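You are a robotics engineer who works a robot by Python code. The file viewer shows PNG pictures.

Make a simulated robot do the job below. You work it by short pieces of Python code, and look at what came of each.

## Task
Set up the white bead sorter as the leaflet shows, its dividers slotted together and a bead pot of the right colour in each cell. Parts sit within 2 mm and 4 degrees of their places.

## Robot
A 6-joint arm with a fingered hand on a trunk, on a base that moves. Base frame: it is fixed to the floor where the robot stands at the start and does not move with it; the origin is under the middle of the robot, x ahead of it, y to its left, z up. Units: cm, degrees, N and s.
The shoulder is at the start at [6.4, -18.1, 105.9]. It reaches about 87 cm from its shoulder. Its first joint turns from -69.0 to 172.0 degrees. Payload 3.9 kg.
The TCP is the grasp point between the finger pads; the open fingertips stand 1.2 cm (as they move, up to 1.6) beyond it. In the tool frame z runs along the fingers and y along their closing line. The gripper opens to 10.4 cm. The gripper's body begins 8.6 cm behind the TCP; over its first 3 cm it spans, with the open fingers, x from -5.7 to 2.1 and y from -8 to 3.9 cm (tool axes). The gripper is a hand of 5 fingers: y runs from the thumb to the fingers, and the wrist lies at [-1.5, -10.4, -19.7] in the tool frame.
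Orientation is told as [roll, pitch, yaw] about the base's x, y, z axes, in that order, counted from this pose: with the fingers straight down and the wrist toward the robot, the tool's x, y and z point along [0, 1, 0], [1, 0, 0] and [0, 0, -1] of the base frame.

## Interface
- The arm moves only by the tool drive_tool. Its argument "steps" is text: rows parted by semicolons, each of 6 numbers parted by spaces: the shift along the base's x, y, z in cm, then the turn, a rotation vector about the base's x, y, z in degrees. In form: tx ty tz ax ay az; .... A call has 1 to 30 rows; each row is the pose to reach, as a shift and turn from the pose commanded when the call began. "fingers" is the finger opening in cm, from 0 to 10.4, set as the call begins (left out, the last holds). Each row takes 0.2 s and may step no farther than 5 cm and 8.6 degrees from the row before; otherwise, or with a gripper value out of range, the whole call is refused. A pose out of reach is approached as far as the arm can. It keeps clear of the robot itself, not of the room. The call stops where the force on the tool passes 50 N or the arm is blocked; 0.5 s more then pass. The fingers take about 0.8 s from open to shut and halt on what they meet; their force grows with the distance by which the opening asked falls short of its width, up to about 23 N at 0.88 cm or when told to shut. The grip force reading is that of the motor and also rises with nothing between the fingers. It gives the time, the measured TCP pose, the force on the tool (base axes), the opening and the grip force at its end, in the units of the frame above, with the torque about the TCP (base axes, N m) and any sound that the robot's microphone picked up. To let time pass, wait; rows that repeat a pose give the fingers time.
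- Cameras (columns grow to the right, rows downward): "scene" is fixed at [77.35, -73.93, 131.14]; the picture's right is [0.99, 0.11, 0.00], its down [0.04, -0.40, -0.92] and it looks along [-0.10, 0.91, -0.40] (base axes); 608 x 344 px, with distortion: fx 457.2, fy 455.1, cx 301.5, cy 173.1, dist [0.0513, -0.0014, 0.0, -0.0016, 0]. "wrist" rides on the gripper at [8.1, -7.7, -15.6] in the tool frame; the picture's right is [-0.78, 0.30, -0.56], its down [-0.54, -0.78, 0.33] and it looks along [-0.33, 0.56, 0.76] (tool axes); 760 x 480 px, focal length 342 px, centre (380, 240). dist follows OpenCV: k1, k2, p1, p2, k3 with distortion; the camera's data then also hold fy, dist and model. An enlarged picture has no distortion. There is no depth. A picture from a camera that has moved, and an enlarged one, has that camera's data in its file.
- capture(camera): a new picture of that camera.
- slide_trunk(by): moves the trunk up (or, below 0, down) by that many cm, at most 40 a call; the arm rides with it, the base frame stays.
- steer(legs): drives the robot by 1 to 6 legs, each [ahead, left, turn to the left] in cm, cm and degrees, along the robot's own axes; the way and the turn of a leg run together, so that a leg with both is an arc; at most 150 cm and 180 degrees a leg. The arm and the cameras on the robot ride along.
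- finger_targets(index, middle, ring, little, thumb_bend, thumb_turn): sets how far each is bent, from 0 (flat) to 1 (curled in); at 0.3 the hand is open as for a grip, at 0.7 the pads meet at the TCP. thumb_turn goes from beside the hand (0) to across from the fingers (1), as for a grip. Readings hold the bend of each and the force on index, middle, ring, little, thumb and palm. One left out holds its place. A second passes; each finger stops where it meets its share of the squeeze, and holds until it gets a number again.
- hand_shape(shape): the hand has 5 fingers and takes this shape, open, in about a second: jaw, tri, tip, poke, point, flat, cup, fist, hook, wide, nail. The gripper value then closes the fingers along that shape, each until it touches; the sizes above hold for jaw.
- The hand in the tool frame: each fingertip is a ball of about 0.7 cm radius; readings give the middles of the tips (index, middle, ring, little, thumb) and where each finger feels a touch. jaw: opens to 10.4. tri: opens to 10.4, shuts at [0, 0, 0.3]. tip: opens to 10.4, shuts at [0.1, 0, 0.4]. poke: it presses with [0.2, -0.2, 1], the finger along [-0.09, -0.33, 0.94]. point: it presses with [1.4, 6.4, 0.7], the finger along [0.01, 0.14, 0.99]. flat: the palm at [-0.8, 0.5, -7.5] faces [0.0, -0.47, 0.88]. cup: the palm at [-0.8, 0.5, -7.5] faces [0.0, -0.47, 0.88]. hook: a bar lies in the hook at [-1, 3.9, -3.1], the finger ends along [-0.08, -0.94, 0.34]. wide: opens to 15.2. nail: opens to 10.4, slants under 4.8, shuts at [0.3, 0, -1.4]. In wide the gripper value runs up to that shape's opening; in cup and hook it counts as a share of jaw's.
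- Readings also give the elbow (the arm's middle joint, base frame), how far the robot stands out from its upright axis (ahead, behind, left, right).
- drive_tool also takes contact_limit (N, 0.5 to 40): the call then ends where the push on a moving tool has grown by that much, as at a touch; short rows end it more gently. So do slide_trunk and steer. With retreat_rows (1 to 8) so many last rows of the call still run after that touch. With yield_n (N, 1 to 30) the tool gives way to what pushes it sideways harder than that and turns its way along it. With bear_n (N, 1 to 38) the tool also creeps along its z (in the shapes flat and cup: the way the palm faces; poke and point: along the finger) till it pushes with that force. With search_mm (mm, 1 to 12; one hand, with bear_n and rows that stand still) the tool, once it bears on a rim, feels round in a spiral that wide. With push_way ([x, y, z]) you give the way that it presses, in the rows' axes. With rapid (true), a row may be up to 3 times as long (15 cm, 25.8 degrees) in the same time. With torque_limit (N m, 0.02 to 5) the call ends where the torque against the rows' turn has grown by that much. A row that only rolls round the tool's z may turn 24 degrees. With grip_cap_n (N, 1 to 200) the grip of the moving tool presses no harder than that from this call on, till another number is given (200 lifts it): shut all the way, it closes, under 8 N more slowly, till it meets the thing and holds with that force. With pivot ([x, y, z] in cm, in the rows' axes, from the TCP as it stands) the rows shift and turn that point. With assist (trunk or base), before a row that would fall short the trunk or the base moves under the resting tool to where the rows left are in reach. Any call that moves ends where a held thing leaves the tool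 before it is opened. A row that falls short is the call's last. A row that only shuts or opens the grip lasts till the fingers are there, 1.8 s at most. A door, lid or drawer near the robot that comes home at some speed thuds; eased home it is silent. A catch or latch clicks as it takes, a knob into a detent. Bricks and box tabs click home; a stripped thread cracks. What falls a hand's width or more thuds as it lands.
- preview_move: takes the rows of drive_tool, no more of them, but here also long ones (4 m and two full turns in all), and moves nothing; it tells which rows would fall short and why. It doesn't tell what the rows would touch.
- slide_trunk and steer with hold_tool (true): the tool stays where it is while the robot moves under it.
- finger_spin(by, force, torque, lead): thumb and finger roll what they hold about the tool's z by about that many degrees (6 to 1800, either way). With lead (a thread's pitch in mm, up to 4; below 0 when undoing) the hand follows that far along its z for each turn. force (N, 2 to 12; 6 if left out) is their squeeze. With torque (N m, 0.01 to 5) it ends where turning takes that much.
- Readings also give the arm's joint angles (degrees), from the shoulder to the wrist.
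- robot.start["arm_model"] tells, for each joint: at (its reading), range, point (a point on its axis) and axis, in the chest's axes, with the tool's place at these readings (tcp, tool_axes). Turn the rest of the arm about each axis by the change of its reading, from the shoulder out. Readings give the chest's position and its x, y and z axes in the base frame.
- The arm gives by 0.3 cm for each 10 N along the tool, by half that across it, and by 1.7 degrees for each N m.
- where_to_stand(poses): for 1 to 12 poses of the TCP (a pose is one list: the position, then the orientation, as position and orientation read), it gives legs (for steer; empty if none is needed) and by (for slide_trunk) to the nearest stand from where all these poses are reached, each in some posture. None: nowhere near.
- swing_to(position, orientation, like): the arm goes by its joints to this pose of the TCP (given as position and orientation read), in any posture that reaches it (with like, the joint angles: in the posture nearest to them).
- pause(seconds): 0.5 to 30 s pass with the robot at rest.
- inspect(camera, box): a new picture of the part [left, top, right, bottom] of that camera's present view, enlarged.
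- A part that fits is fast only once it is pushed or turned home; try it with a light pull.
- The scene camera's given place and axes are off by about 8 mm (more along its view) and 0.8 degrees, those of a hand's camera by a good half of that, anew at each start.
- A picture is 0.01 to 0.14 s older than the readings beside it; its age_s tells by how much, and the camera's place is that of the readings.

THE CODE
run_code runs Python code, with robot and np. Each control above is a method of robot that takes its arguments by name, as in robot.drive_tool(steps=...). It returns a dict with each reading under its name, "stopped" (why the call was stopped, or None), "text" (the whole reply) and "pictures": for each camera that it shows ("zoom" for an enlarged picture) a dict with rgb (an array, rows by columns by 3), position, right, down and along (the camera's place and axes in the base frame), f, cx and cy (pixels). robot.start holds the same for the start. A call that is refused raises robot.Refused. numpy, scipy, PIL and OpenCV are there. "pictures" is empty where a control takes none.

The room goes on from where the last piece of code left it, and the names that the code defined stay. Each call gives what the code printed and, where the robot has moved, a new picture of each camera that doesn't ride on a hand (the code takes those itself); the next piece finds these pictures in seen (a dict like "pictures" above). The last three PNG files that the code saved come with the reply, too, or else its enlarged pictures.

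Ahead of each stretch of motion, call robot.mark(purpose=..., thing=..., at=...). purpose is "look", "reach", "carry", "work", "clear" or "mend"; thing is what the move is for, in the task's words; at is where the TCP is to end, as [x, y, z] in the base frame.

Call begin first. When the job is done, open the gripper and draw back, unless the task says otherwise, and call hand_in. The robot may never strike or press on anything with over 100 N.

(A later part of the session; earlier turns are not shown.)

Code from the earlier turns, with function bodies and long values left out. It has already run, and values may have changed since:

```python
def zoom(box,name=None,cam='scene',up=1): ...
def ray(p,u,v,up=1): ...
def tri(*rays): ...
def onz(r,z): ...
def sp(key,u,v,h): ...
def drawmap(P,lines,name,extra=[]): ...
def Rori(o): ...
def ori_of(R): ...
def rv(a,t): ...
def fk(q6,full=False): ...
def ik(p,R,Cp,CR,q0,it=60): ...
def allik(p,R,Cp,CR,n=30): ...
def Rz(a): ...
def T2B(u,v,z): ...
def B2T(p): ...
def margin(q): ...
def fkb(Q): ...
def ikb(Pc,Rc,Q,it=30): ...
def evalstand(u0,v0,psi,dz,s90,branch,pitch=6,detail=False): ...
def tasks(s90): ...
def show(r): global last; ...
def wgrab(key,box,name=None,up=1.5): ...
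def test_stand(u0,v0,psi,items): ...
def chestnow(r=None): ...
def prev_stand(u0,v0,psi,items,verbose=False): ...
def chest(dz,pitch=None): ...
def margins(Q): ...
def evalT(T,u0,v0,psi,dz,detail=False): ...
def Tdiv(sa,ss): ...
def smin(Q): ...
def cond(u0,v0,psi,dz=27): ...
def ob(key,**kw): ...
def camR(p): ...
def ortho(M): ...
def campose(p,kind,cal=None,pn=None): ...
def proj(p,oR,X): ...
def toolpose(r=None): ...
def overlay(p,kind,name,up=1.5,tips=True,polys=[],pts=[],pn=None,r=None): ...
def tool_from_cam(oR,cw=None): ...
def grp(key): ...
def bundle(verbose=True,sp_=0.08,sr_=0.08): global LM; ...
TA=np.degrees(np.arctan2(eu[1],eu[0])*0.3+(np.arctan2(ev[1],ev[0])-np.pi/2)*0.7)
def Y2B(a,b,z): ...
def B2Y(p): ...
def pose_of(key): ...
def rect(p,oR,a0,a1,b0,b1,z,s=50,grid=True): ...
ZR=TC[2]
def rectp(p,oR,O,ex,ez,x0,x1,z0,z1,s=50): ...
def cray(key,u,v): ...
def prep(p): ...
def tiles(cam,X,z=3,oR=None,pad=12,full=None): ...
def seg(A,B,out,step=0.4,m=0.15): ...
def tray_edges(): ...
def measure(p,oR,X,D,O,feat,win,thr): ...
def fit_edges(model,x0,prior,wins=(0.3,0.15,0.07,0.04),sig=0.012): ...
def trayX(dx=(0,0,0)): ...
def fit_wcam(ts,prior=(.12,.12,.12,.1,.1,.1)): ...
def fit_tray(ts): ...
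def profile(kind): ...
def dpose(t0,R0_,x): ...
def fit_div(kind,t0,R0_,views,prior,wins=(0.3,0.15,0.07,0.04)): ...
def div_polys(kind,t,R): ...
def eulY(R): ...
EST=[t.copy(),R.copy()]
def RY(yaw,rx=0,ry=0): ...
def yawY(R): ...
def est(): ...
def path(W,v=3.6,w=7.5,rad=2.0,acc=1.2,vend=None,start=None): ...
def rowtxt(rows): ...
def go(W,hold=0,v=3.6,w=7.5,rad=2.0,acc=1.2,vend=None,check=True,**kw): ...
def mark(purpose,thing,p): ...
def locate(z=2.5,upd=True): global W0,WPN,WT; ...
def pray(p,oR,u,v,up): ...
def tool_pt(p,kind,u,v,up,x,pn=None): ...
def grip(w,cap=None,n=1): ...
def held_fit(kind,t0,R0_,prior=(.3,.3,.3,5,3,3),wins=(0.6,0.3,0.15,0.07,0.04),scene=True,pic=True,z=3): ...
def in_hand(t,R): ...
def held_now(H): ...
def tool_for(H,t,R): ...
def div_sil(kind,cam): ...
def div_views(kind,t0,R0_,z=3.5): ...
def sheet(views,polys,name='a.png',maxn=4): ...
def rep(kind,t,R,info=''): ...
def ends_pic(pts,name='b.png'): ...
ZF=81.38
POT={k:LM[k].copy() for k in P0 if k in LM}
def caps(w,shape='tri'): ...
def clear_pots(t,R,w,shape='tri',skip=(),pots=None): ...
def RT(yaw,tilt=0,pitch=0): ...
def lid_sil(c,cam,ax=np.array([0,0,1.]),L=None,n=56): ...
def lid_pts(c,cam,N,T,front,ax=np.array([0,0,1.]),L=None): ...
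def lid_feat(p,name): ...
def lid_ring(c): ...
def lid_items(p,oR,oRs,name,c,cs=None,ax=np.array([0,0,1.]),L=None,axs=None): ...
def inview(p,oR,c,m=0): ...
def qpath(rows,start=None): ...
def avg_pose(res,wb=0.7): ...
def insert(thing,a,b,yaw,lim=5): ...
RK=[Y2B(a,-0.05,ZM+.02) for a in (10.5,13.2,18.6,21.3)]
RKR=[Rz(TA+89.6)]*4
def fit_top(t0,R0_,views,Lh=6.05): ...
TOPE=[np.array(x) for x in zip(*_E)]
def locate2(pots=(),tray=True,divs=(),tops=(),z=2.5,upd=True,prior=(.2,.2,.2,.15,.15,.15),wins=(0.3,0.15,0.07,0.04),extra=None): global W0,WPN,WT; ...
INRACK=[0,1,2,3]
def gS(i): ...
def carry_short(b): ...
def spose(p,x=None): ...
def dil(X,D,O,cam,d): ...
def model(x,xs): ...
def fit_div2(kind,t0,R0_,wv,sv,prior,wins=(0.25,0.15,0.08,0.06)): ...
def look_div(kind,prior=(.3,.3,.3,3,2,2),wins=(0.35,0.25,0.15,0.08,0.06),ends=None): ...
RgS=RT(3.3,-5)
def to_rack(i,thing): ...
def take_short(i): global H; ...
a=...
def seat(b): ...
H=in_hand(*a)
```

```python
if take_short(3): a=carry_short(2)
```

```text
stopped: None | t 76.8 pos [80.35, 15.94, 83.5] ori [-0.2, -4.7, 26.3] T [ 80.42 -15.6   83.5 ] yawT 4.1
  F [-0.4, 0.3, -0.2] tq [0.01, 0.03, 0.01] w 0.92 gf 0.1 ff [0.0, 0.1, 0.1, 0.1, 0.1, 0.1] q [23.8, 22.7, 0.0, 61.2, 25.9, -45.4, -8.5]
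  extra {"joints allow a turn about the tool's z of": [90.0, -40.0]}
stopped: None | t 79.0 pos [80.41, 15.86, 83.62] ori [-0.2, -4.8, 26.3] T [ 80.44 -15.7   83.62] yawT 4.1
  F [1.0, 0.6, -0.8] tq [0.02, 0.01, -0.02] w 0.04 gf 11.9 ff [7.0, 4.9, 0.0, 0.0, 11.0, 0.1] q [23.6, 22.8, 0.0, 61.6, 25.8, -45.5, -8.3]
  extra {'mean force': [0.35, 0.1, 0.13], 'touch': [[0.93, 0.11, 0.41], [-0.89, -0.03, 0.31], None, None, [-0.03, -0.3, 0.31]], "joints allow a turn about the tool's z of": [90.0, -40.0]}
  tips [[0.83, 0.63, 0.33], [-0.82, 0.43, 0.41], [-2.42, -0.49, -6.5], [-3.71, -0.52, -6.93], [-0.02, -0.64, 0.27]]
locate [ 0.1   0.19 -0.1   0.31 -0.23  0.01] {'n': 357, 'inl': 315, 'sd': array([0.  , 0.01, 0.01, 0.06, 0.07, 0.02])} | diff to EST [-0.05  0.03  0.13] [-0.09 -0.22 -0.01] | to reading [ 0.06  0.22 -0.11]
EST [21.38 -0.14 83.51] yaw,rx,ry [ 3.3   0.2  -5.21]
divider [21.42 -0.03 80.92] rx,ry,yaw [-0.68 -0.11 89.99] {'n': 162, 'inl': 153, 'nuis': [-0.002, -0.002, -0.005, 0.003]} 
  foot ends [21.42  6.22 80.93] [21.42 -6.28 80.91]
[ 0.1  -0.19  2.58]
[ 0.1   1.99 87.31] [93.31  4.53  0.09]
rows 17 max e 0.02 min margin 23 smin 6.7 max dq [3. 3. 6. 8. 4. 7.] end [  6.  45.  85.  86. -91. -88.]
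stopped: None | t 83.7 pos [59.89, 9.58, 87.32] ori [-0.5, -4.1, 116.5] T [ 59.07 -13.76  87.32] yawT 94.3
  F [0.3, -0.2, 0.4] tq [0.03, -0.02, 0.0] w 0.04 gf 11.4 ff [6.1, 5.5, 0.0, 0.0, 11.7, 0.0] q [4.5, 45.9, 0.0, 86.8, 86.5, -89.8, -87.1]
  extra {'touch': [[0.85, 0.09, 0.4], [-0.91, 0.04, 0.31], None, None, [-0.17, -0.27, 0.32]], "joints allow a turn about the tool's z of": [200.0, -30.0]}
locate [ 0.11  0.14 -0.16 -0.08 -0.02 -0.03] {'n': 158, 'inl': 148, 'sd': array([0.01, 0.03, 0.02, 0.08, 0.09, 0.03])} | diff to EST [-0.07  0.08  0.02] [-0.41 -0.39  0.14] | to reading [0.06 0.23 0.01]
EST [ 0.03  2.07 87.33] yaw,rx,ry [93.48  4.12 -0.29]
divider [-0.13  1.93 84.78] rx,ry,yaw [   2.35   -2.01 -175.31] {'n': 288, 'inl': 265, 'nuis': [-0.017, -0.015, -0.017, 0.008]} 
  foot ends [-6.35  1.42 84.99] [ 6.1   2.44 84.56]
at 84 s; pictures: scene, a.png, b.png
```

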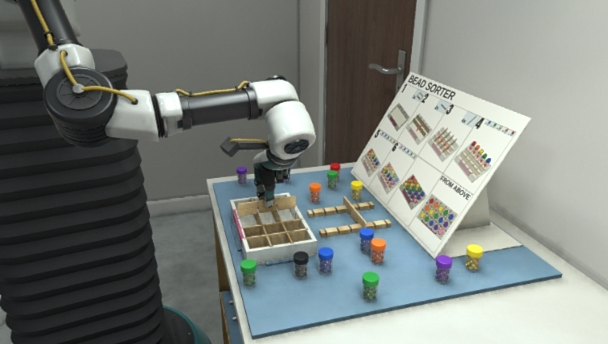

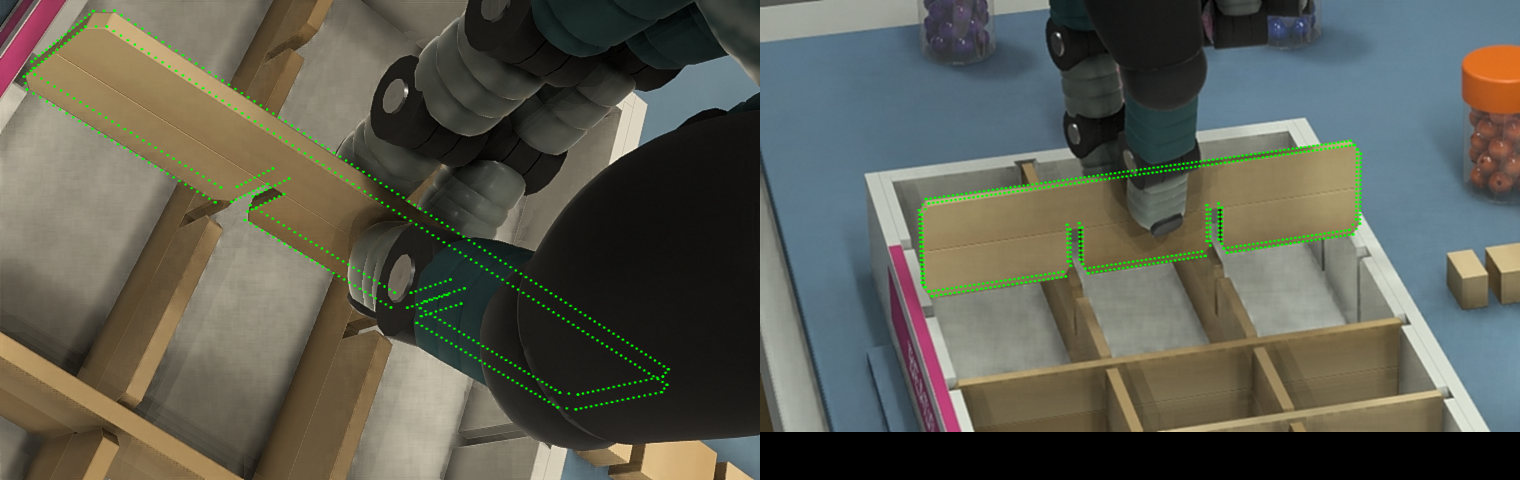

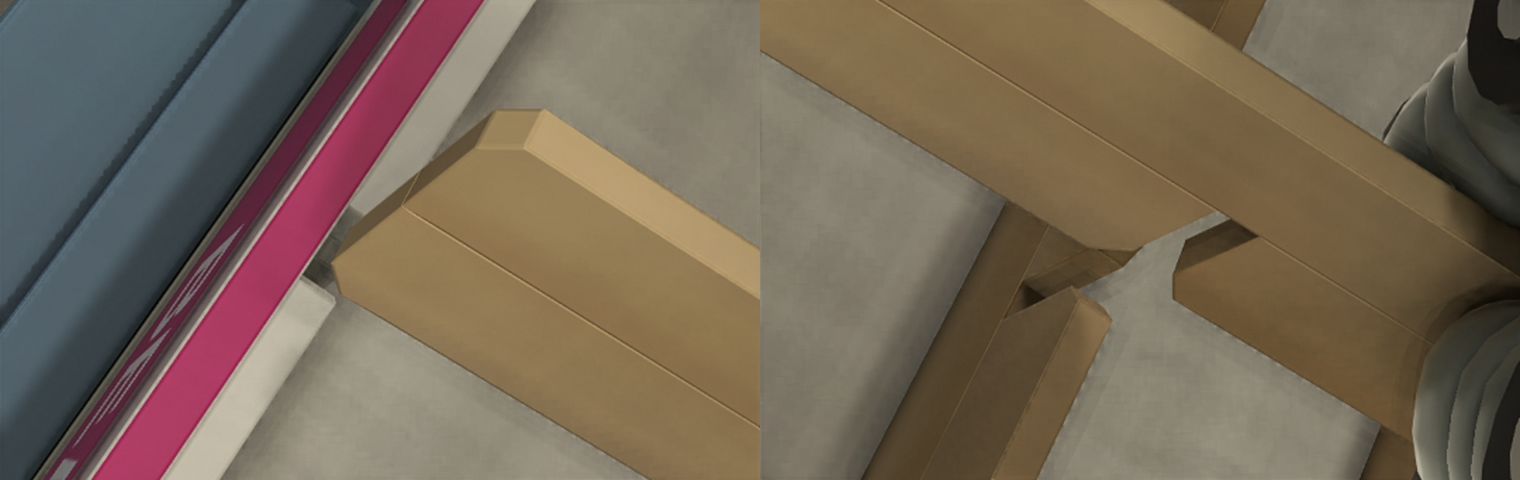

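```python
H=in_hand(*a)
def to_mouth(b):
    tg=tool_for(H,Y2B(-0.02,b,ZR+0.25),Rz(TA+180));mark('carry','short divider',tg[0])
    go([tg],v=0.4,w=1.6,acc=0.3,contact_limit=3)
    return look_div('S',ends=[Y2B(-6,b,ZR+.5),Y2B(-2,b,ZR+.5)])
a=to_mouth(1.98)
```

```text
stopped: None | t 85.2 pos [60.01, 9.38, 86.93] ori [-2.2, -6.3, 111.7] T [ 59.11 -13.99  86.93] yawT 89.5
  F [-0.7, 0.4, 0.7] tq [0.04, 0.0, -0.02] w 0.04 gf 12.3 ff [6.0, 5.5, 0.1, 0.1, 11.7, 0.0] q [1.1, 48.3, 0.0, 87.4, 91.1, -82.8, -86.5]
  extra {'touch': [[0.82, 0.1, 0.44], [-0.93, 0.07, 0.39], None, None, [-0.2, -0.26, 0.3]], "joints allow a turn about the tool's z of": [200.0, -40.0]}
locate [ 0.19  0.15 -0.08  0.01 -0.04 -0.06] {'n': 191, 'inl': 162, 'sd': array([0.01, 0.03, 0.02, 0.07, 0.09, 0.04])} | diff to EST [ 0.08 -0.04  0.02] [-0.2   0.24 -0.09] | to reading [0.14 0.35 0.06]
EST [ 0.14  1.96 86.99] yaw,rx,ry [88.83  6.24 -2.4 ]
divider [ 0.06  1.94 84.43] rx,ry,yaw [  0.04   0.02 179.86] {'n': 290, 'inl': 270, 'nuis': [-0.016, -0.016, -0.009, -0.002]} 
  foot ends [-6.19  1.95 84.43] [ 6.31  1.92 84.43]
at 85 s; pictures: scene, a.png, b.png
```

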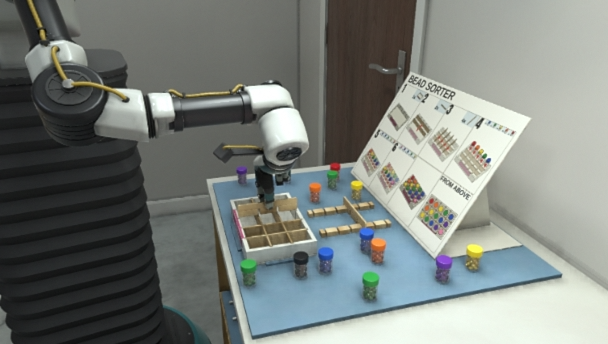

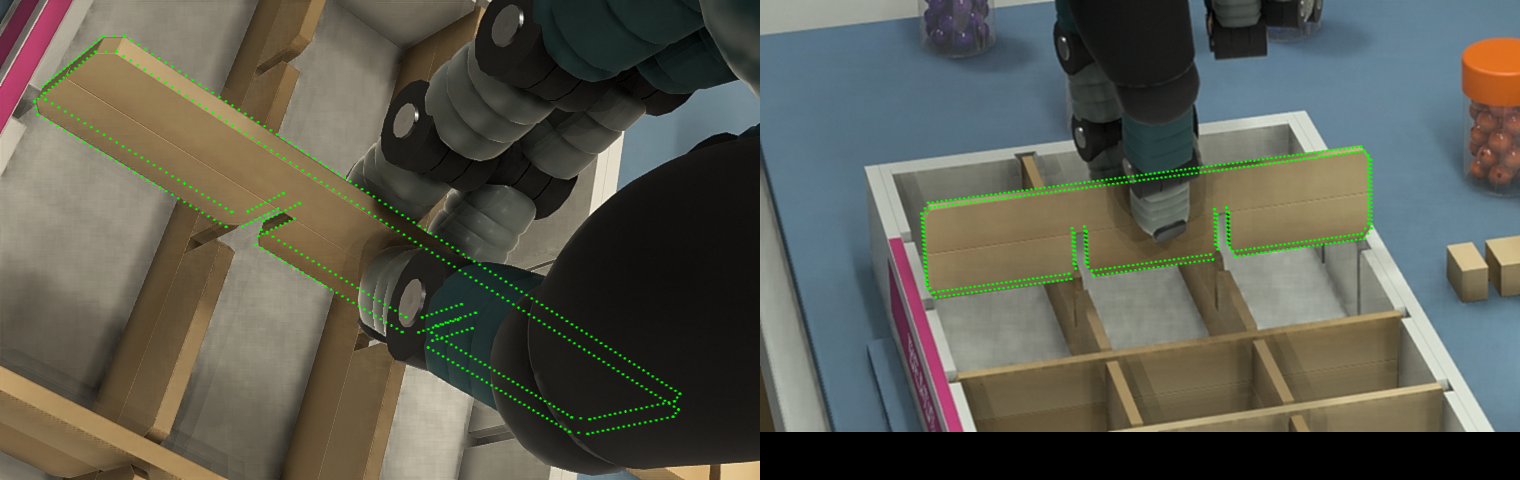

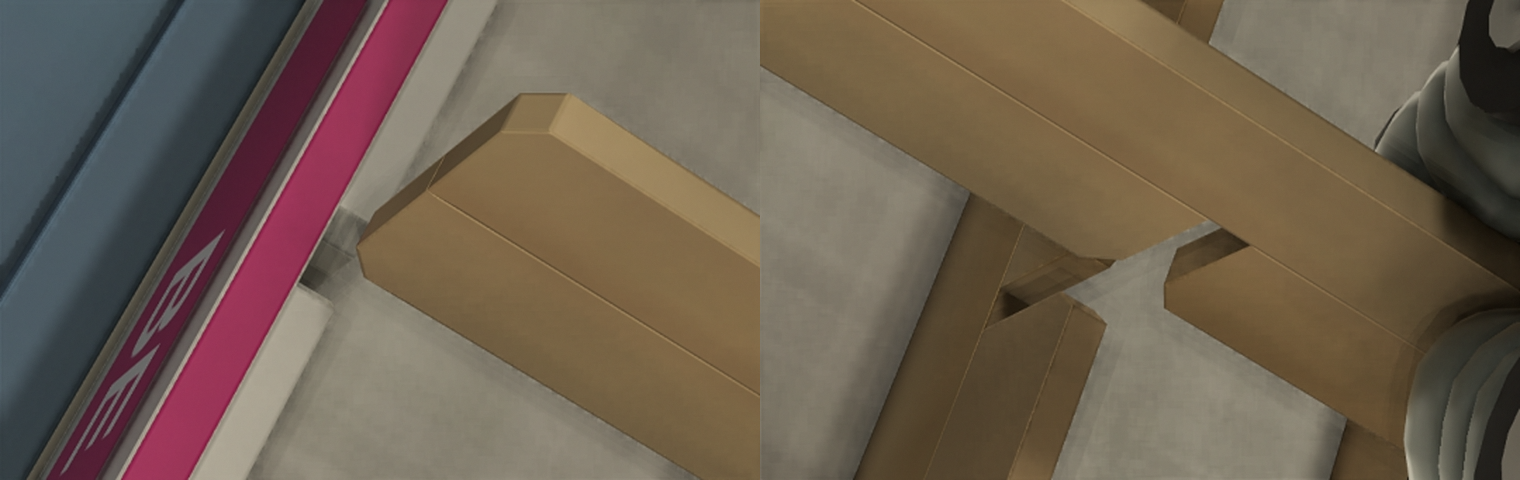

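```python
H=in_hand(*a)
r=insert('short divider',-0.02,1.97,180)
_=seat(2)
```

```text
stopped: None | t 87.5 pos [59.98, 9.4, 84.08] ori [-2.2, -6.3, 111.7] T [ 59.09 -13.96  84.08] yawT 89.5
  F [-0.4, -0.2, 1.4] tq [0.0, 0.03, 0.01] w 0.04 gf 12.0 ff [6.3, 5.4, 0.0, 0.0, 12.1, 0.0] q [2.9, 43.9, 0.0, 82.0, 87.2, -83.5, -90.8]
  extra {'touch': [[0.79, -0.01, 0.41], [-0.9, 0.06, 0.43], None, None, [-0.1, -0.2, 0.44]], "joints allow a turn about the tool's z of": [210.0, -40.0]}
locate [ 0.06  0.23 -0.15 -0.04 -0.03  0.06] {'n': 170, 'inl': 163, 'sd': array([0.01, 0.03, 0.02, 0.07, 0.08, 0.04])} | diff to EST [0.01 0.1  0.06] [-0.01 -0.09 -0.25] | to reading [ 0.09  0.45 -0.18]
EST [ 0.07  2.09 83.9 ] yaw,rx,ry [88.73  6.26 -2.49]
divider [-0.01  2.02 81.39] rx,ry,yaw [  0.    -0.07 179.95] (91, 81) 
  foot ends [-6.26  2.03 81.4 ] [ 6.24  2.01 81.38]
at 88 s; pictures: scene, a.png, b.png
```

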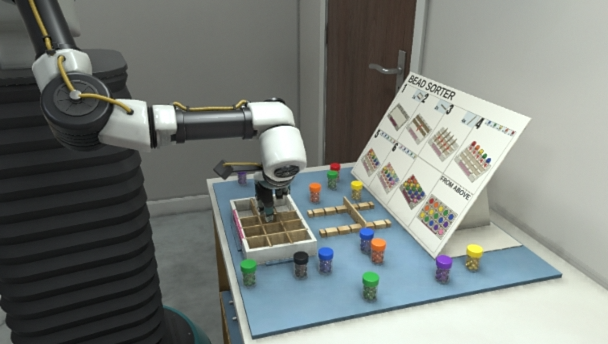

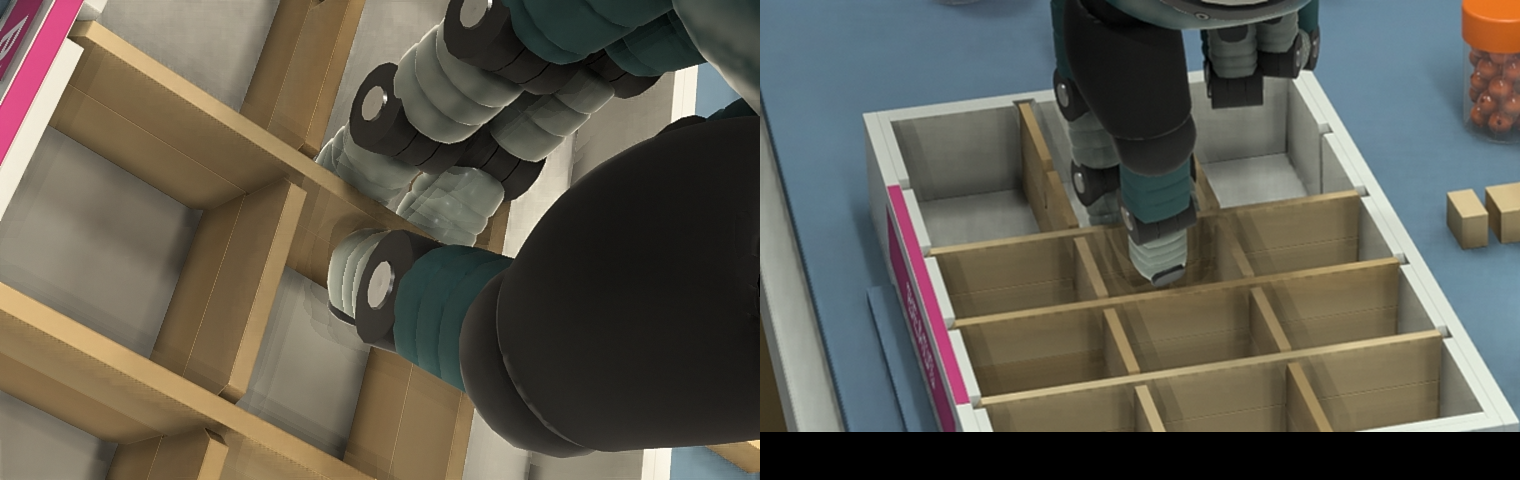

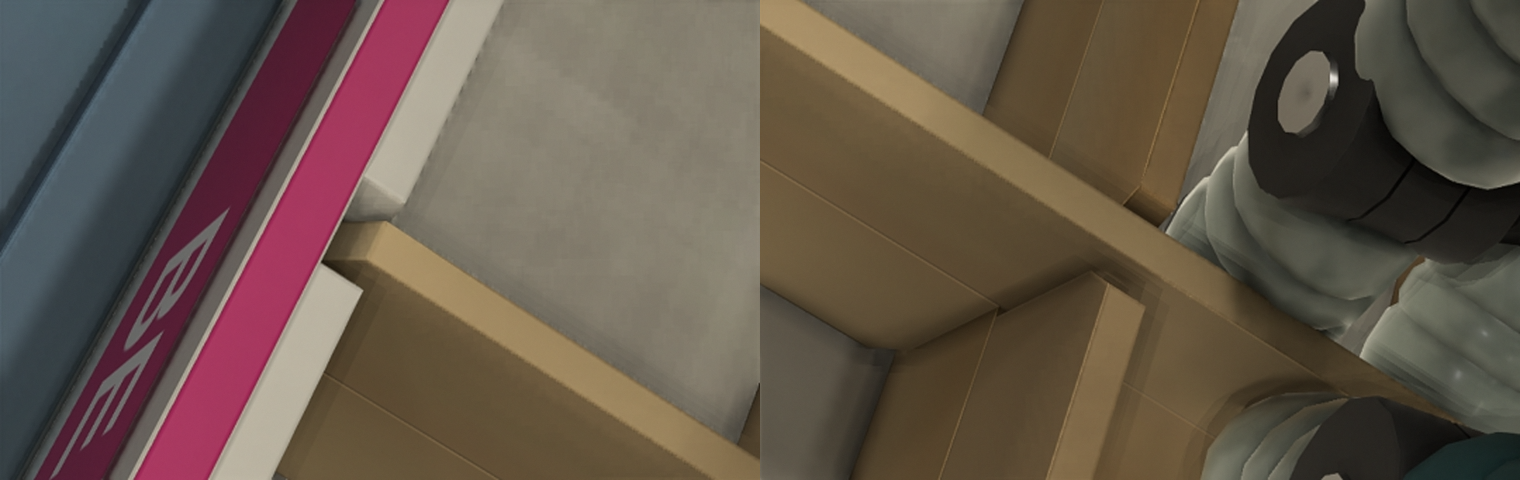

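```python
RgS=RT(2.0,-5.5)
to_rack(2,'short divider')
if np.linalg.norm(EST[0]-gS(2)-[0,0,2])<0.45 and take_short(2): a=carry_short(6)
```

```text
stopped: None | t 88.8 pos [59.9, 9.49, 83.93] ori [-2.3, -6.3, 111.7] T [ 59.05 -13.85  83.93] yawT 89.5
  F [-0.6, 0.6, -0.2] tq [-0.02, -0.02, -0.03] w 0.92 gf 0.0 ff [0.1, 0.0, 0.1, 0.0, 0.0, 0.0] q [2.7, 44.0, 0.0, 82.0, 87.2, -83.4, -90.8]
  extra {'mean force': [-0.03, 0.16, 0.61], "joints allow a turn about the tool's z of": [210.0, -40.0]}
  tips [[0.95, 1.19, 0.4], [-0.87, 1.17, 0.43], [-2.55, -0.68, -5.54], [-3.53, -0.81, -6.51], [0.02, -1.24, 0.27]]
rows 16 max e 0.01 min margin 30 smin 6.6 max dq [3. 3. 4. 8. 5. 8.] end [ 16.  25.  73.  25. -49.  -1.]
stopped: None | t 92.6 pos [77.94, 14.8, 85.36] ori [0.2, -5.5, 25.6] T [ 77.75 -15.75  85.36] yawT 3.4
  F [0.6, 0.4, 0.2] tq [-0.04, -0.03, 0.01] w 0.92 gf 0.0 ff [0.1, 0.0, 0.1, 0.0, 0.0, 0.1] q [15.9, 25.5, 0.0, 74.2, 25.7, -48.9, -1.8]
  extra {"joints allow a turn about the tool's z of": [110.0, -60.0]}
[[0.95, 1.19, 0.4], [-0.87, 1.17, 0.43], [-2.51, -0.72, -5.55], [-3.51, -0.78, -6.16], [0.02, -1.24, 0.27]]
locate [ 0.12  0.18 -0.17  0.33 -0.28 -0.  ] {'n': 271, 'inl': 256, 'sd': array([0.01, 0.01, 0.02, 0.06, 0.08, 0.03])} | diff to EST [-0.02 -0.09 -0.12] [ 0.49 -0.38  0.6 ] | to reading [ 0.07  0.12 -0.1 ]
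EST [18.7  -0.25 85.26] yaw,rx,ry [ 2.62  0.74 -5.88]
stopped: None | t 93.8 pos [78.03, 14.67, 83.52] ori [-0.6, -5.1, 24.7] T [ 77.79 -15.9   83.52] yawT 2.5
  F [0.6, -0.2, -0.2] tq [-0.02, -0.01, -0.01] w 0.92 gf 0.1 ff [0.0, 0.1, 0.0, 0.0, 0.1, 0.1] q [16.6, 23.7, 0.0, 70.3, 23.2, -46.3, -2.0]
  extra {"joints allow a turn about the tool's z of": [100.0, -50.0]}
stopped: None | t 94.8 pos [77.93, 14.68, 83.46] ori [-0.6, -5.1, 24.7] T [ 77.7  -15.85  83.46] yawT 2.5
  F [0.3, 0.1, 0.2] tq [0.01, -0.04, 0.01] w 0.0 gf 11.6 ff [5.7, 5.5, 0.0, 0.0, 11.3, 0.0] q [16.7, 23.8, 0.0, 70.1, 23.3, -46.2, -2.1]
  extra {'mean force': [-0.19, 0.17, -0.09], 'touch': [[0.85, 0.03, 0.4], [-0.67, 0.07, 0.27], None, None, [0.0, -0.2, 0.33]], "joints allow a turn about the tool's z of": [100.0, -50.0]}
  tips [[0.81, 0.52, 0.46], [-0.78, 0.51, 0.29], [-2.56, -0.73, -5.84], [-3.61, -0.84, -6.4], [-0.02, -0.63, 0.26]]
locate [ 0.    0.15 -0.17  0.3  -0.19  0.03] {'n': 168, 'inl': 164, 'sd': array([0.01, 0.01, 0.02, 0.08, 0.08, 0.03])} | diff to EST [ 0.01 -0.07 -0.08] [-0.32  0.   -0.39] | to reading [ 0.16  0.24 -0.16]
EST [18.73 -0.24 83.3 ] yaw,rx,ry [ 1.62 -0.16 -5.5 ]
divider [18.77 -0.03 80.84] rx,ry,yaw [-1.61 -0.56 90.12] {'n': 150, 'inl': 146, 'nuis': [-0.0, -0.014, -0.013, 0.011]} 
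  foot ends [18.76  6.22 80.9 ] [18.79 -6.28 80.78]
[ 0.22 -0.19  2.45]
[ 0.18  6.03 87.18] [91.57  3.88 -0.73]
rows 17 max e 0.02 min margin 27 smin 7.3 max dq [2. 3. 5. 7. 4. 7.] end [  3.  42.  92.  82. -88. -81.]
stopped: None | t 98.6 pos [58.36, 13.19, 87.34] ori [-0.8, -3.6, 114.8] T [59.02 -9.84 87.34] yawT 92.6
  F [-0.3, -0.1, -0.1] tq [-0.01, 0.01, 0.0] w 0.0 gf 11.4 ff [5.5, 5.5, 0.0, 0.0, 11.0, 0.0] q [2.8, 42.1, 0.0, 93.6, 82.1, -88.0, -80.5]
  extra {'touch': [[0.79, 0.04, 0.4], [-0.82, 0.06, 0.31], None, None, [-0.03, -0.14, 0.23]], "joints allow a turn about the tool's z of": [200.0, -30.0]}
locate [ 0.09  0.12 -0.02 -0.02 -0.04 -0.03] {'n': 122, 'inl': 119, 'sd': array([0.01, 0.02, 0.02, 0.11, 0.1 , 0.04])} | diff to EST [-0.07  0.12  0.1 ] [-0.22 -0.06  0.26] | to reading [ 0.15  0.39 -0.05]
EST [ 0.11  6.15 87.29] yaw,rx,ry [91.84  3.66 -0.77]
divider [-0.07  6.05 84.8 ] rx,ry,yaw [   2.13    0.62 -178.55] {'n': 286, 'inl': 251, 'nuis': [-0.011, 0.007, -0.035, 0.018]} 
  foot ends [-6.31  5.89 84.73] [ 6.18  6.21 84.87]
at 99 s; pictures: scene, a.png, b.png
```

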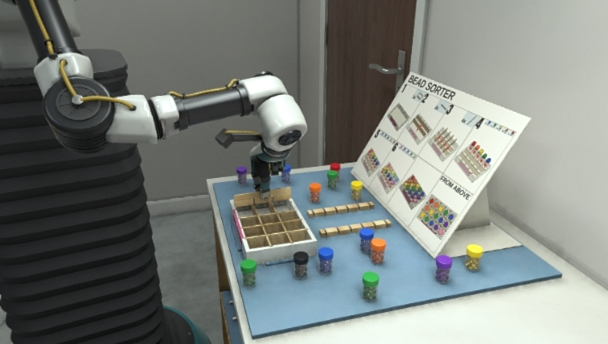

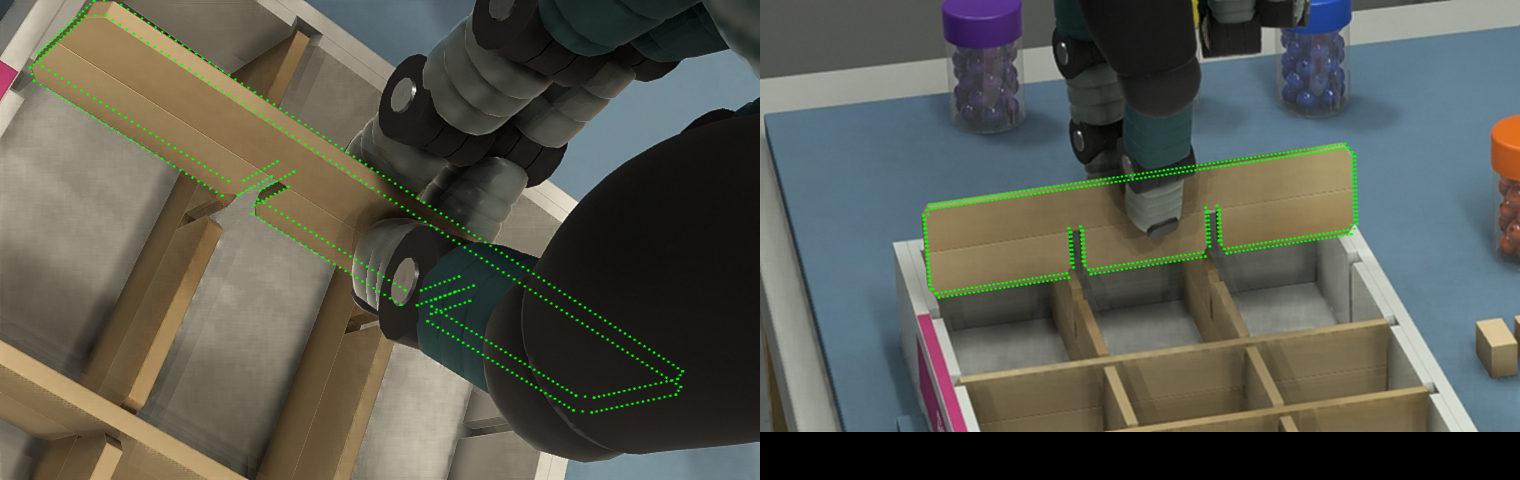

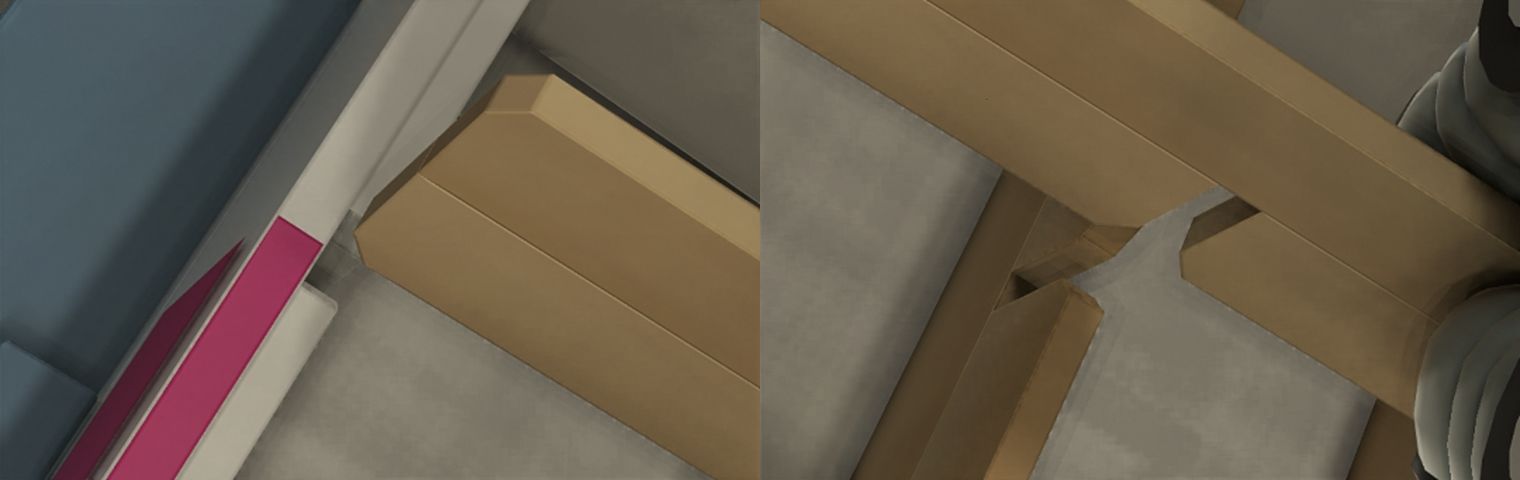

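```python
H=in_hand(*a)
r=insert('short divider',-0.03,5.96,180)
_=seat(6)
```

```text
stopped: None | t 101.6 pos [58.57, 13.2, 83.81] ori [-0.3, -5.7, 113.3] T [59.22 -9.91 83.81] yawT 91.1
  F [-1.6, 2.6, 1.8] tq [0.03, -0.02, -0.08] w 0.0 gf 11.9 ff [6.6, 6.0, 0.1, 0.1, 10.0, 0.1] q [4.6, 38.6, 0.0, 85.3, 81.0, -87.3, -86.2]
  extra {'touch': [[0.94, 0.14, 0.45], [-0.82, 0.15, 0.27], None, None, [-0.01, -0.25, 0.36]], "joints allow a turn about the tool's z of": [210.0, -40.0]}
locate [ 0.09  0.21 -0.06  0.02 -0.14 -0.04] {'n': 137, 'inl': 132, 'sd': array([0.01, 0.02, 0.02, 0.1 , 0.09, 0.05])} | diff to EST [0.04 0.02 0.08] [ 0.06 -0.09  0.08] | to reading [0.06 0.29 0.04]
EST [ 0.22  5.99 83.85] yaw,rx,ry [90.44  5.84 -0.32]
divider [-0.02  5.94 81.49] rx,ry,yaw [  -0.     -0.03 -179.93] (88, 69) 
  foot ends [-6.27  5.93 81.49] [ 6.23  5.94 81.48]
at 102 s; pictures: scene, a.png, b.png
```

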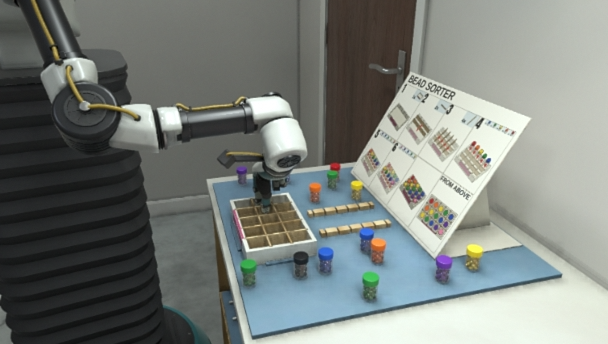

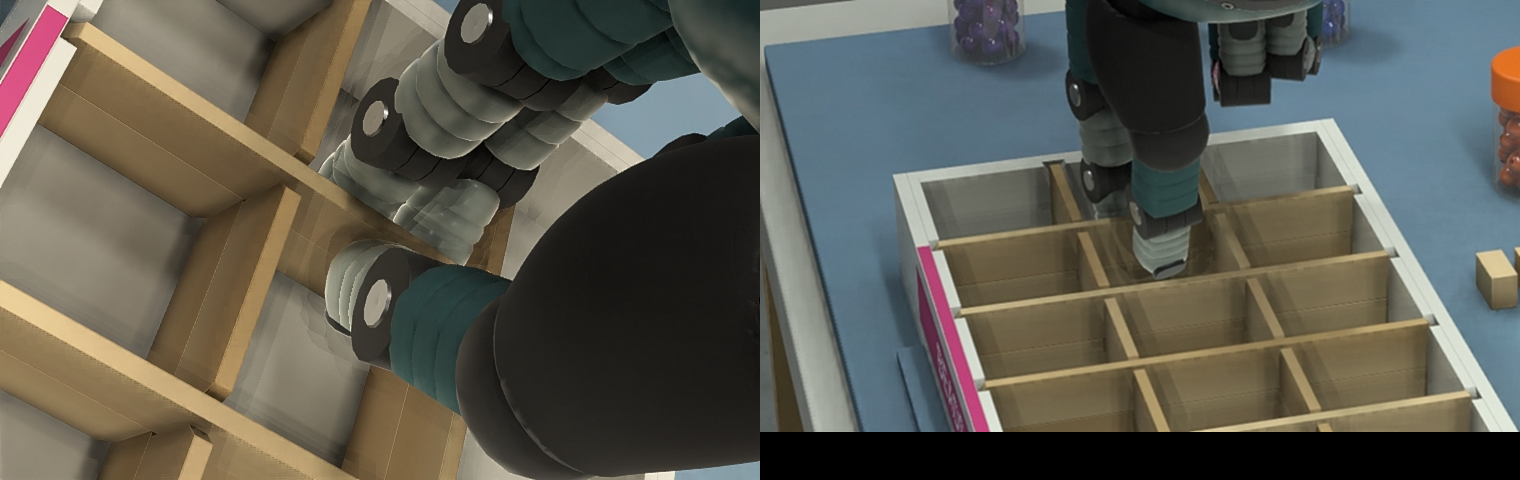

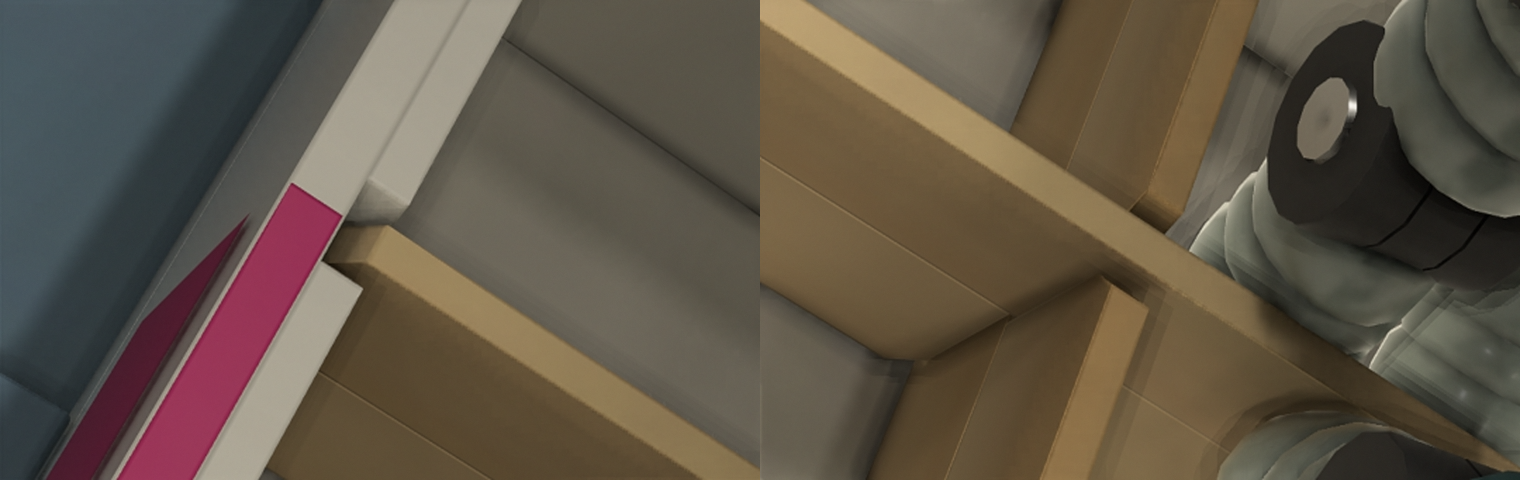

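```python
p1=EST[0]+Rz(TA)@np.array([0,0.07,-0.14]);mark('work','short divider',p1)
r=go([(p1,EST[1])],v=0.1,acc=0.1,contact_limit=7)
_=seat(6)
```

```text
stopped: None | t 102.2 pos [58.53, 13.2, 83.85] ori [-0.4, -5.7, 113.4] T [59.18 -9.89 83.85] yawT 91.2
  F [0.4, 2.0, 3.3] tq [-0.02, 0.03, -0.02] w 0.0 gf 11.8 ff [6.3, 5.7, 0.1, 0.1, 10.9, 0.1] q [4.5, 38.5, 0.0, 85.3, 80.8, -87.2, -86.3]
  extra {'touch': [[0.91, 0.11, 0.39], [-0.76, 0.08, 0.24], None, None, [0.0, -0.22, 0.35]], "joints allow a turn about the tool's z of": [210.0, -40.0]}
locate [ 0.12  0.14 -0.1  -0.   -0.09 -0.07] {'n': 130, 'inl': 124, 'sd': array([0.01, 0.02, 0.02, 0.11, 0.1 , 0.05])} | diff to EST [-0.02 -0.05  0.07] [-0.09 -0.02  0.01] | to reading [ 0.08  0.29 -0.07]
EST [ 0.2   6.   83.78] yaw,rx,ry [90.45  5.74 -0.35]
divider [-0.03  5.97 81.4 ] rx,ry,yaw [  -0.     -0.25 -179.95] (89, 72) 
  foot ends [-6.28  5.96 81.42] [ 6.22  5.97 81.37]
at 102 s; pictures: scene, a.png, b.png
```

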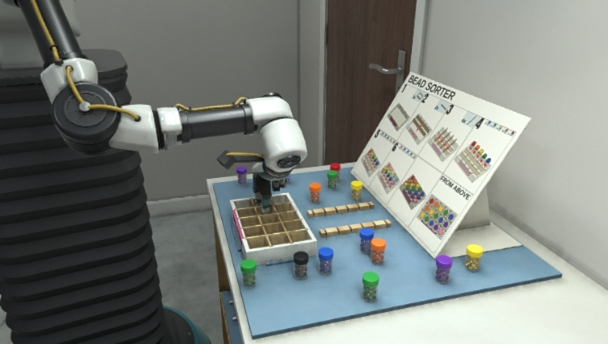

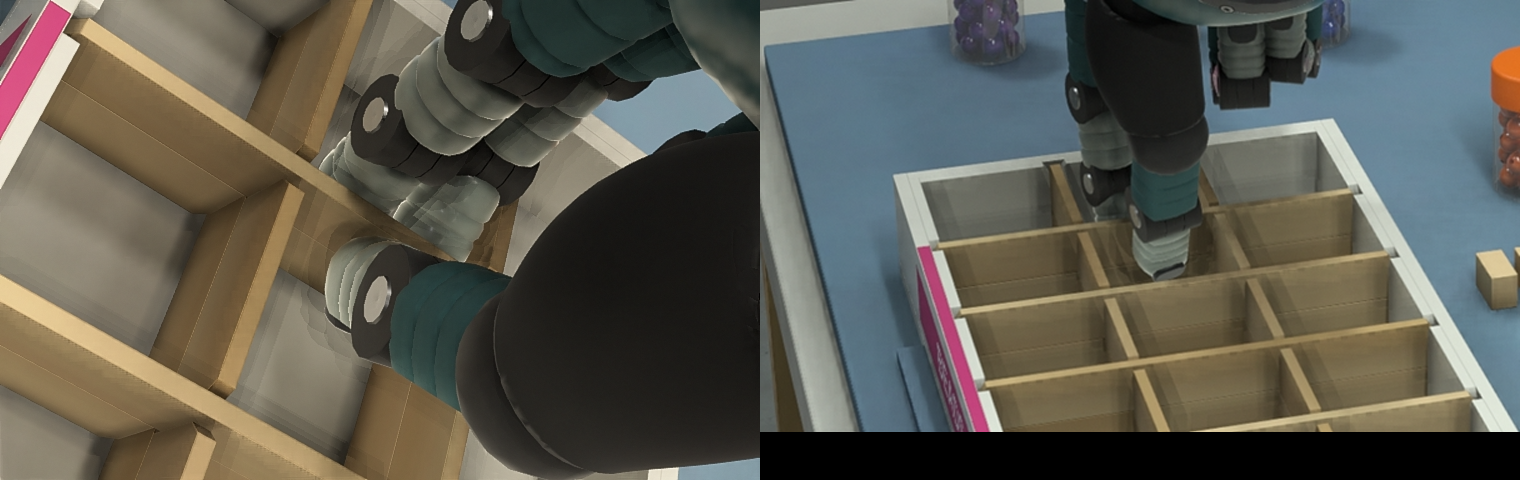

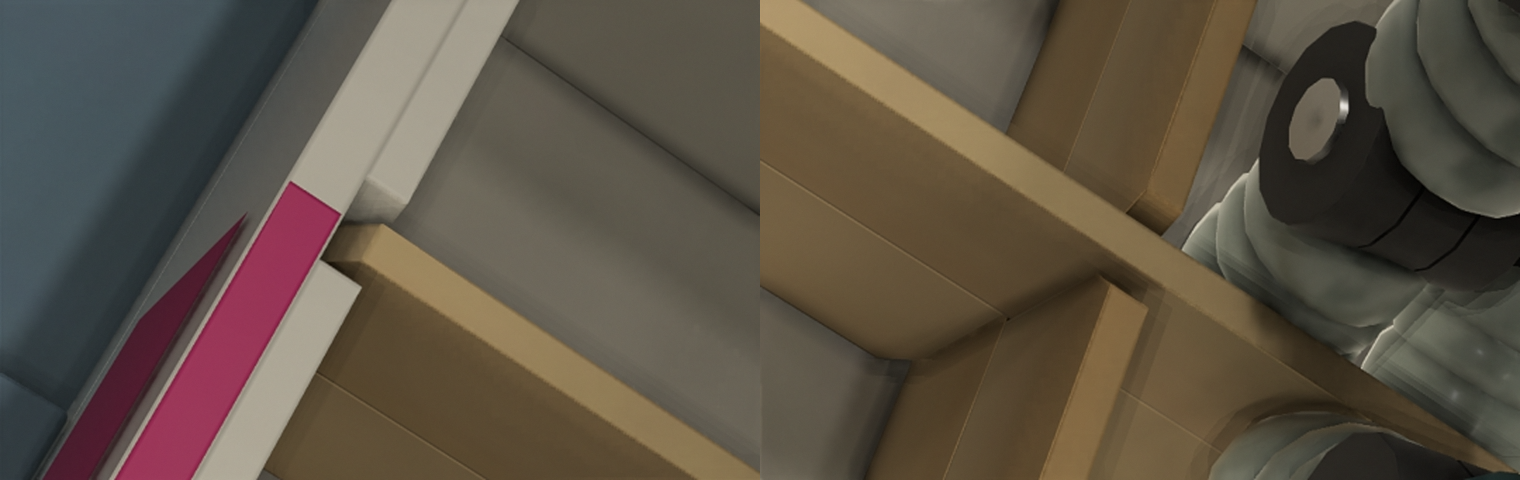

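```python
lf0=B2Y(LM['lf0']);lf1=B2Y(LM['lf1']);print(lf0,lf1)
def clear_leaf(t,R,w,shape='tip'):
    P=np.array([np.r_[B2Y(t+R@(a+(b-a)*s)),r] for a,b,r in caps(w,shape) for s in np.linspace(0,1,5)]+[np.r_[B2Y(t+R@np.array([8.1,-7.7,-15.6])),3.5]])
    d=((27.15+(P[:,2]-81.4)*0.57)-P[:,0])*0.869;db=np.maximum(lf1[1]-P[:,1],P[:,1]-lf0[1])
    return round(float((np.where(db>0,np.hypot(np.maximum(d,0),db),d)-P[:,3]).min()),2)
PLAN=[('red',4,8),('orange1',4,4),('yellow2',4,0),('green1',4,-4),('blue1',4,-8),('orange2',0,8),('yellow1',0,4),('green3',0,0),('blue2',0,-4),('purple1',0,-8),('yellow3',-4,8),('green2',-4,4),('blue3',-4,0),('purple2',-4,-4),('pink',-4,-8)]
c,cr=chestnow()
def reach(ps,Rs,c=None,cr=None,psi=8):
    if c is None: c,cr=chestnow()
    ys=[yawY(R)[0]-psi for R in Rs]
    Q,e=ikb(np.array([cr.T@(p-c) for p in ps]),np.array([cr.T@R for R in Rs]),np.array([[15,25,90,y*.6+15,-60,-y*.8] for y in ys],float),30)
    m=margins(Q);m[e>0.1]=-99;return m,smin(Q),Q
YS=[-45,-20,0,20,45,60,75,90]
left=dict(POT)
for k,a_,b_ in PLAN:
    g=POT[k]+[0,0,-0.2];m,s,_=reach([g]*len(YS),[RY(y) for y in YS]);m2,s2,_=reach([g+[0,0,5]]*len(YS),[RY(y) for y in YS])
    cl=[min([9]+list(clear_pots(g,RY(y),4.0,'tip',(k,),left).values())+[clear_leaf(g,RY(y),4.0)]) for y in YS]
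    print(k,' '.join('%d:(%d,%.1f,%.1f)'%(y,min(mm,mm2),min(ss,ss2),cc) for y,mm,ss,mm2,ss2,cc in zip(YS,m,s,m2,s2,cl)))
    del left[k];g=Y2B(a_,b_,ZF+4.3-.2)
    for y in (45,-45):
        m,s,_=reach([g,g+[0,0,4.8]],[RY(y)]*2);print('      place',y,m.round(0),s.round(1),clear_pots(g,RY(y),3.3,'tip',(k,),left))
    left[k]=Y2B(a_,b_,ZF+4.3)
```

```text
[27.21 23.36 81.42] [ 27.24 -18.65  81.3 ]
red -45:(-1,6.9,3.4) -20:(2,8.1,2.6) 0:(8,8.8,2.5) 20:(15,9.3,1.0) 45:(17,6.9,-0.1) 60:(9,4.3,-0.4) 75:(-99,2.0,-0.2) 90:(-99,1.9,0.4)
      place 45 [42. 34.] [8.2 7.3] {}
      place -45 [2. 2.] [9.7 9.4] {}
orange1 -45:(10,9.8,9.0) -20:(12,9.6,9.0) 0:(18,9.7,9.0) 20:(28,9.5,9.0) 45:(36,9.1,9.0) 60:(31,8.3,9.0) 75:(24,6.8,9.0) 90:(15,4.9,9.0)
      place 45 [45. 38.] [7.8 6.9] {'red': 0.52}
      place -45 [13. 15.] [9.7 9.1] {'red': 0.57}
yellow2 -45:(11,7.1,2.5) -20:(18,8.5,1.7) 0:(21,8.7,1.6) 20:(18,7.3,1.9) 45:(6,3.3,2.7) 60:(-99,1.7,3.1) 75:(-99,1.6,3.0) 90:(-99,1.6,3.2)
      place 45 [45. 42.] [7.3 6.3] {'orange1': 0.52}
      place -45 [24. 28.] [9.6 8.6] {'orange1': 0.57}
green1 -45:(3,8.5,5.5) -20:(9,8.9,4.7) 0:(16,9.4,4.5) 20:(23,9.5,4.8) 45:(24,7.9,5.7) 60:(16,6.0,6.1) 75:(4,2.7,6.0) 90:(-99,1.8,6.2)
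      place 45 [41. 42.] [6.8 5.7] {'yellow2': 0.52}
      place -45 [35. 36.] [9.5 8. ] {'yellow2': 0.57}
blue1 -45:(-23,9.4,0.7) -20:(-24,8.8,-0.2) 0:(-18,9.3,-0.1) 20:(-8,9.5,0.8) 45:(8,9.5,9.0) 60:(17,9.7,9.0) 75:(20,10.3,9.0) 90:(13,9.2,9.0)
      place 45 [36. 41.] [6.1 5.3] {'green1': 0.52}
      place -45 [45. 40.] [9.2 7.4] {'green1': 0.57}
orange2 -45:(13,6.8,0.2) -20:(15,5.9,7.0) 0:(10,4.1,6.8) 20:(-99,1.6,7.1) 45:(-99,1.2,1.0) 60:(-99,0.4,0.2) 75:(-99,0.9,-0.7) 90:(-99,1.6,-1.1)
      place 45 [34. 27.] [7.4 6.2] {'red': 0.92}
      place -45 [1. 1.] [9.3 8.8] {'red': 0.52, 'orange1': 0.08}
yellow1 -45:(-99,9.1,9.0) -20:(-99,8.4,0.8) 0:(-30,8.9,0.7) 20:(-18,8.8,1.3) 45:(-3,8.5,9.0) 60:(2,8.6,9.0) 75:(11,9.0,9.0) 90:(11,9.4,9.0)
      place 45 [38. 30.] [6.9 5.5] {'red': 0.08, 'orange1': 0.92, 'orange2': 0.52}
      place -45 [14. 16.] [9.3 8.3] {'orange1': 0.52, 'yellow2': 0.08, 'orange2': 0.57}
green3 -45:(-99,0.8,9.0) -20:(-99,0.2,9.0) 0:(-99,0.2,9.0) 20:(-99,0.6,9.0) 45:(-99,0.1,9.0) 60:(13,1.5,9.0) 75:(25,3.1,9.0) 90:(21,3.8,9.0)
      place 45 [37. 29.] [6.3 4.5] {'orange1': 0.08, 'yellow2': 0.92, 'yellow1': 0.52}
      place -45 [26. 30.] [9.1 7.6] {'yellow2': 0.52, 'green1': 0.08, 'yellow1': 0.57}
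blue2 -45:(19,8.6,8.2) -20:(22,7.5,7.5) 0:(20,6.1,7.3) 20:(11,4.0,7.6) 45:(-99,0.0,8.5) 60:(-99,0.9,8.8) 75:(-99,0.1,8.8) 90:(-99,1.5,8.9)
      place 45 [34. 24.] [5.9 3.5] {'yellow2': 0.08, 'green1': 0.92, 'green3': 0.52}
      place -45 [39. 31.] [8.7 6.7] {'green1': 0.52, 'blue1': 0.08, 'green3': 0.57}
purple1 -45:(-99,8.4,9.0) -20:(-99,7.8,9.0) 0:(-99,8.1,9.0) 20:(-28,7.8,9.0) 45:(-10,7.3,9.0) 60:(-2,7.2,9.0) 75:(2,7.4,9.0) 90:(3,7.8,9.0)
      place 45 [35. 24.] [5.7 3.1] {'green1': 0.08, 'blue1': 0.92, 'blue2': 0.52}
      place -45 [42. 33.] [8.2 5.8] {'blue1': 0.52, 'blue2': 0.57}
yellow3 -45:(-99,1.4,0.3) -20:(-99,2.1,1.7) 0:(-99,2.1,2.6) 20:(-99,1.7,0.9) 45:(-99,1.4,-0.9) 60:(-99,1.3,-4.6) 75:(-99,1.2,-4.0) 90:(-99,1.2,-3.2)
      place 45 [28. 21.] [6.7 4.9] {'orange2': 0.92}
      place -45 [-1. -0.] [8.9 8.1] {'orange2': 0.52, 'yellow1': 0.08}
green2 -45:(13,5.7,9.0) -20:(11,4.1,9.0) 0:(-6,0.0,9.0) 20:(-99,0.2,9.0) 45:(-99,0.5,9.0) 60:(-99,0.6,9.0) 75:(-99,1.0,9.0) 90:(-99,1.3,9.0)
      place 45 [31. 19.] [6.  2.8] {'orange2': 0.08, 'yellow1': 0.92, 'yellow3': 0.52}
      place -45 [14. 17.] [8.8 7.5] {'yellow1': 0.52, 'green3': 0.08, 'yellow3': 0.57}
blue3 -45:(35,7.6,1.0) -20:(32,6.2,-0.2) 0:(27,5.1,-0.7) 20:(27,5.1,-0.3) 45:(12,3.4,1.0) 60:(-99,1.4,9.0) 75:(-99,0.7,9.0) 90:(-99,1.0,9.0)
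      place 45 [ 25. -99.] [4.9 2.3] {'yellow1': 0.08, 'green3': 0.92, 'green2': 0.52}
      place -45 [29. 24.] [8.4 6.5] {'green3': 0.52, 'blue2': 0.08, 'green2': 0.57}
purple2 -45:(-99,1.5,5.0) -20:(-99,2.5,5.4) 0:(-99,1.9,4.2) 20:(-99,1.8,2.6) 45:(-99,1.7,1.8) 60:(-99,1.6,1.9) 75:(-99,1.4,2.5) 90:(-99,1.2,3.1)
      place 45 [ 20. -99.] [4.  0.2] {'green3': 0.08, 'blue2': 0.92, 'blue3': 0.52}
      place -45 [33. 25.] [7.7 5.3] {'blue2': 0.52, 'purple1': 0.08, 'blue3': 0.57}
pink -45:(-28,9.1,9.0) -20:(-20,8.7,9.0) 0:(-8,8.4,9.0) 20:(4,7.8,9.0) 45:(18,7.5,9.0) 60:(23,7.8,9.0) 75:(24,8.2,9.0) 90:(15,8.7,9.0)
      place 45 [ 20. -99.] [3.7 0.1] {'blue2': 0.08, 'purple1': 0.92, 'purple2': 0.52}
      place -45 [36. 27.] [7.  3.8] {'purple1': 0.52, 'purple2': 0.57}
at 102 s; pictures: none, as the robot has not moved
```

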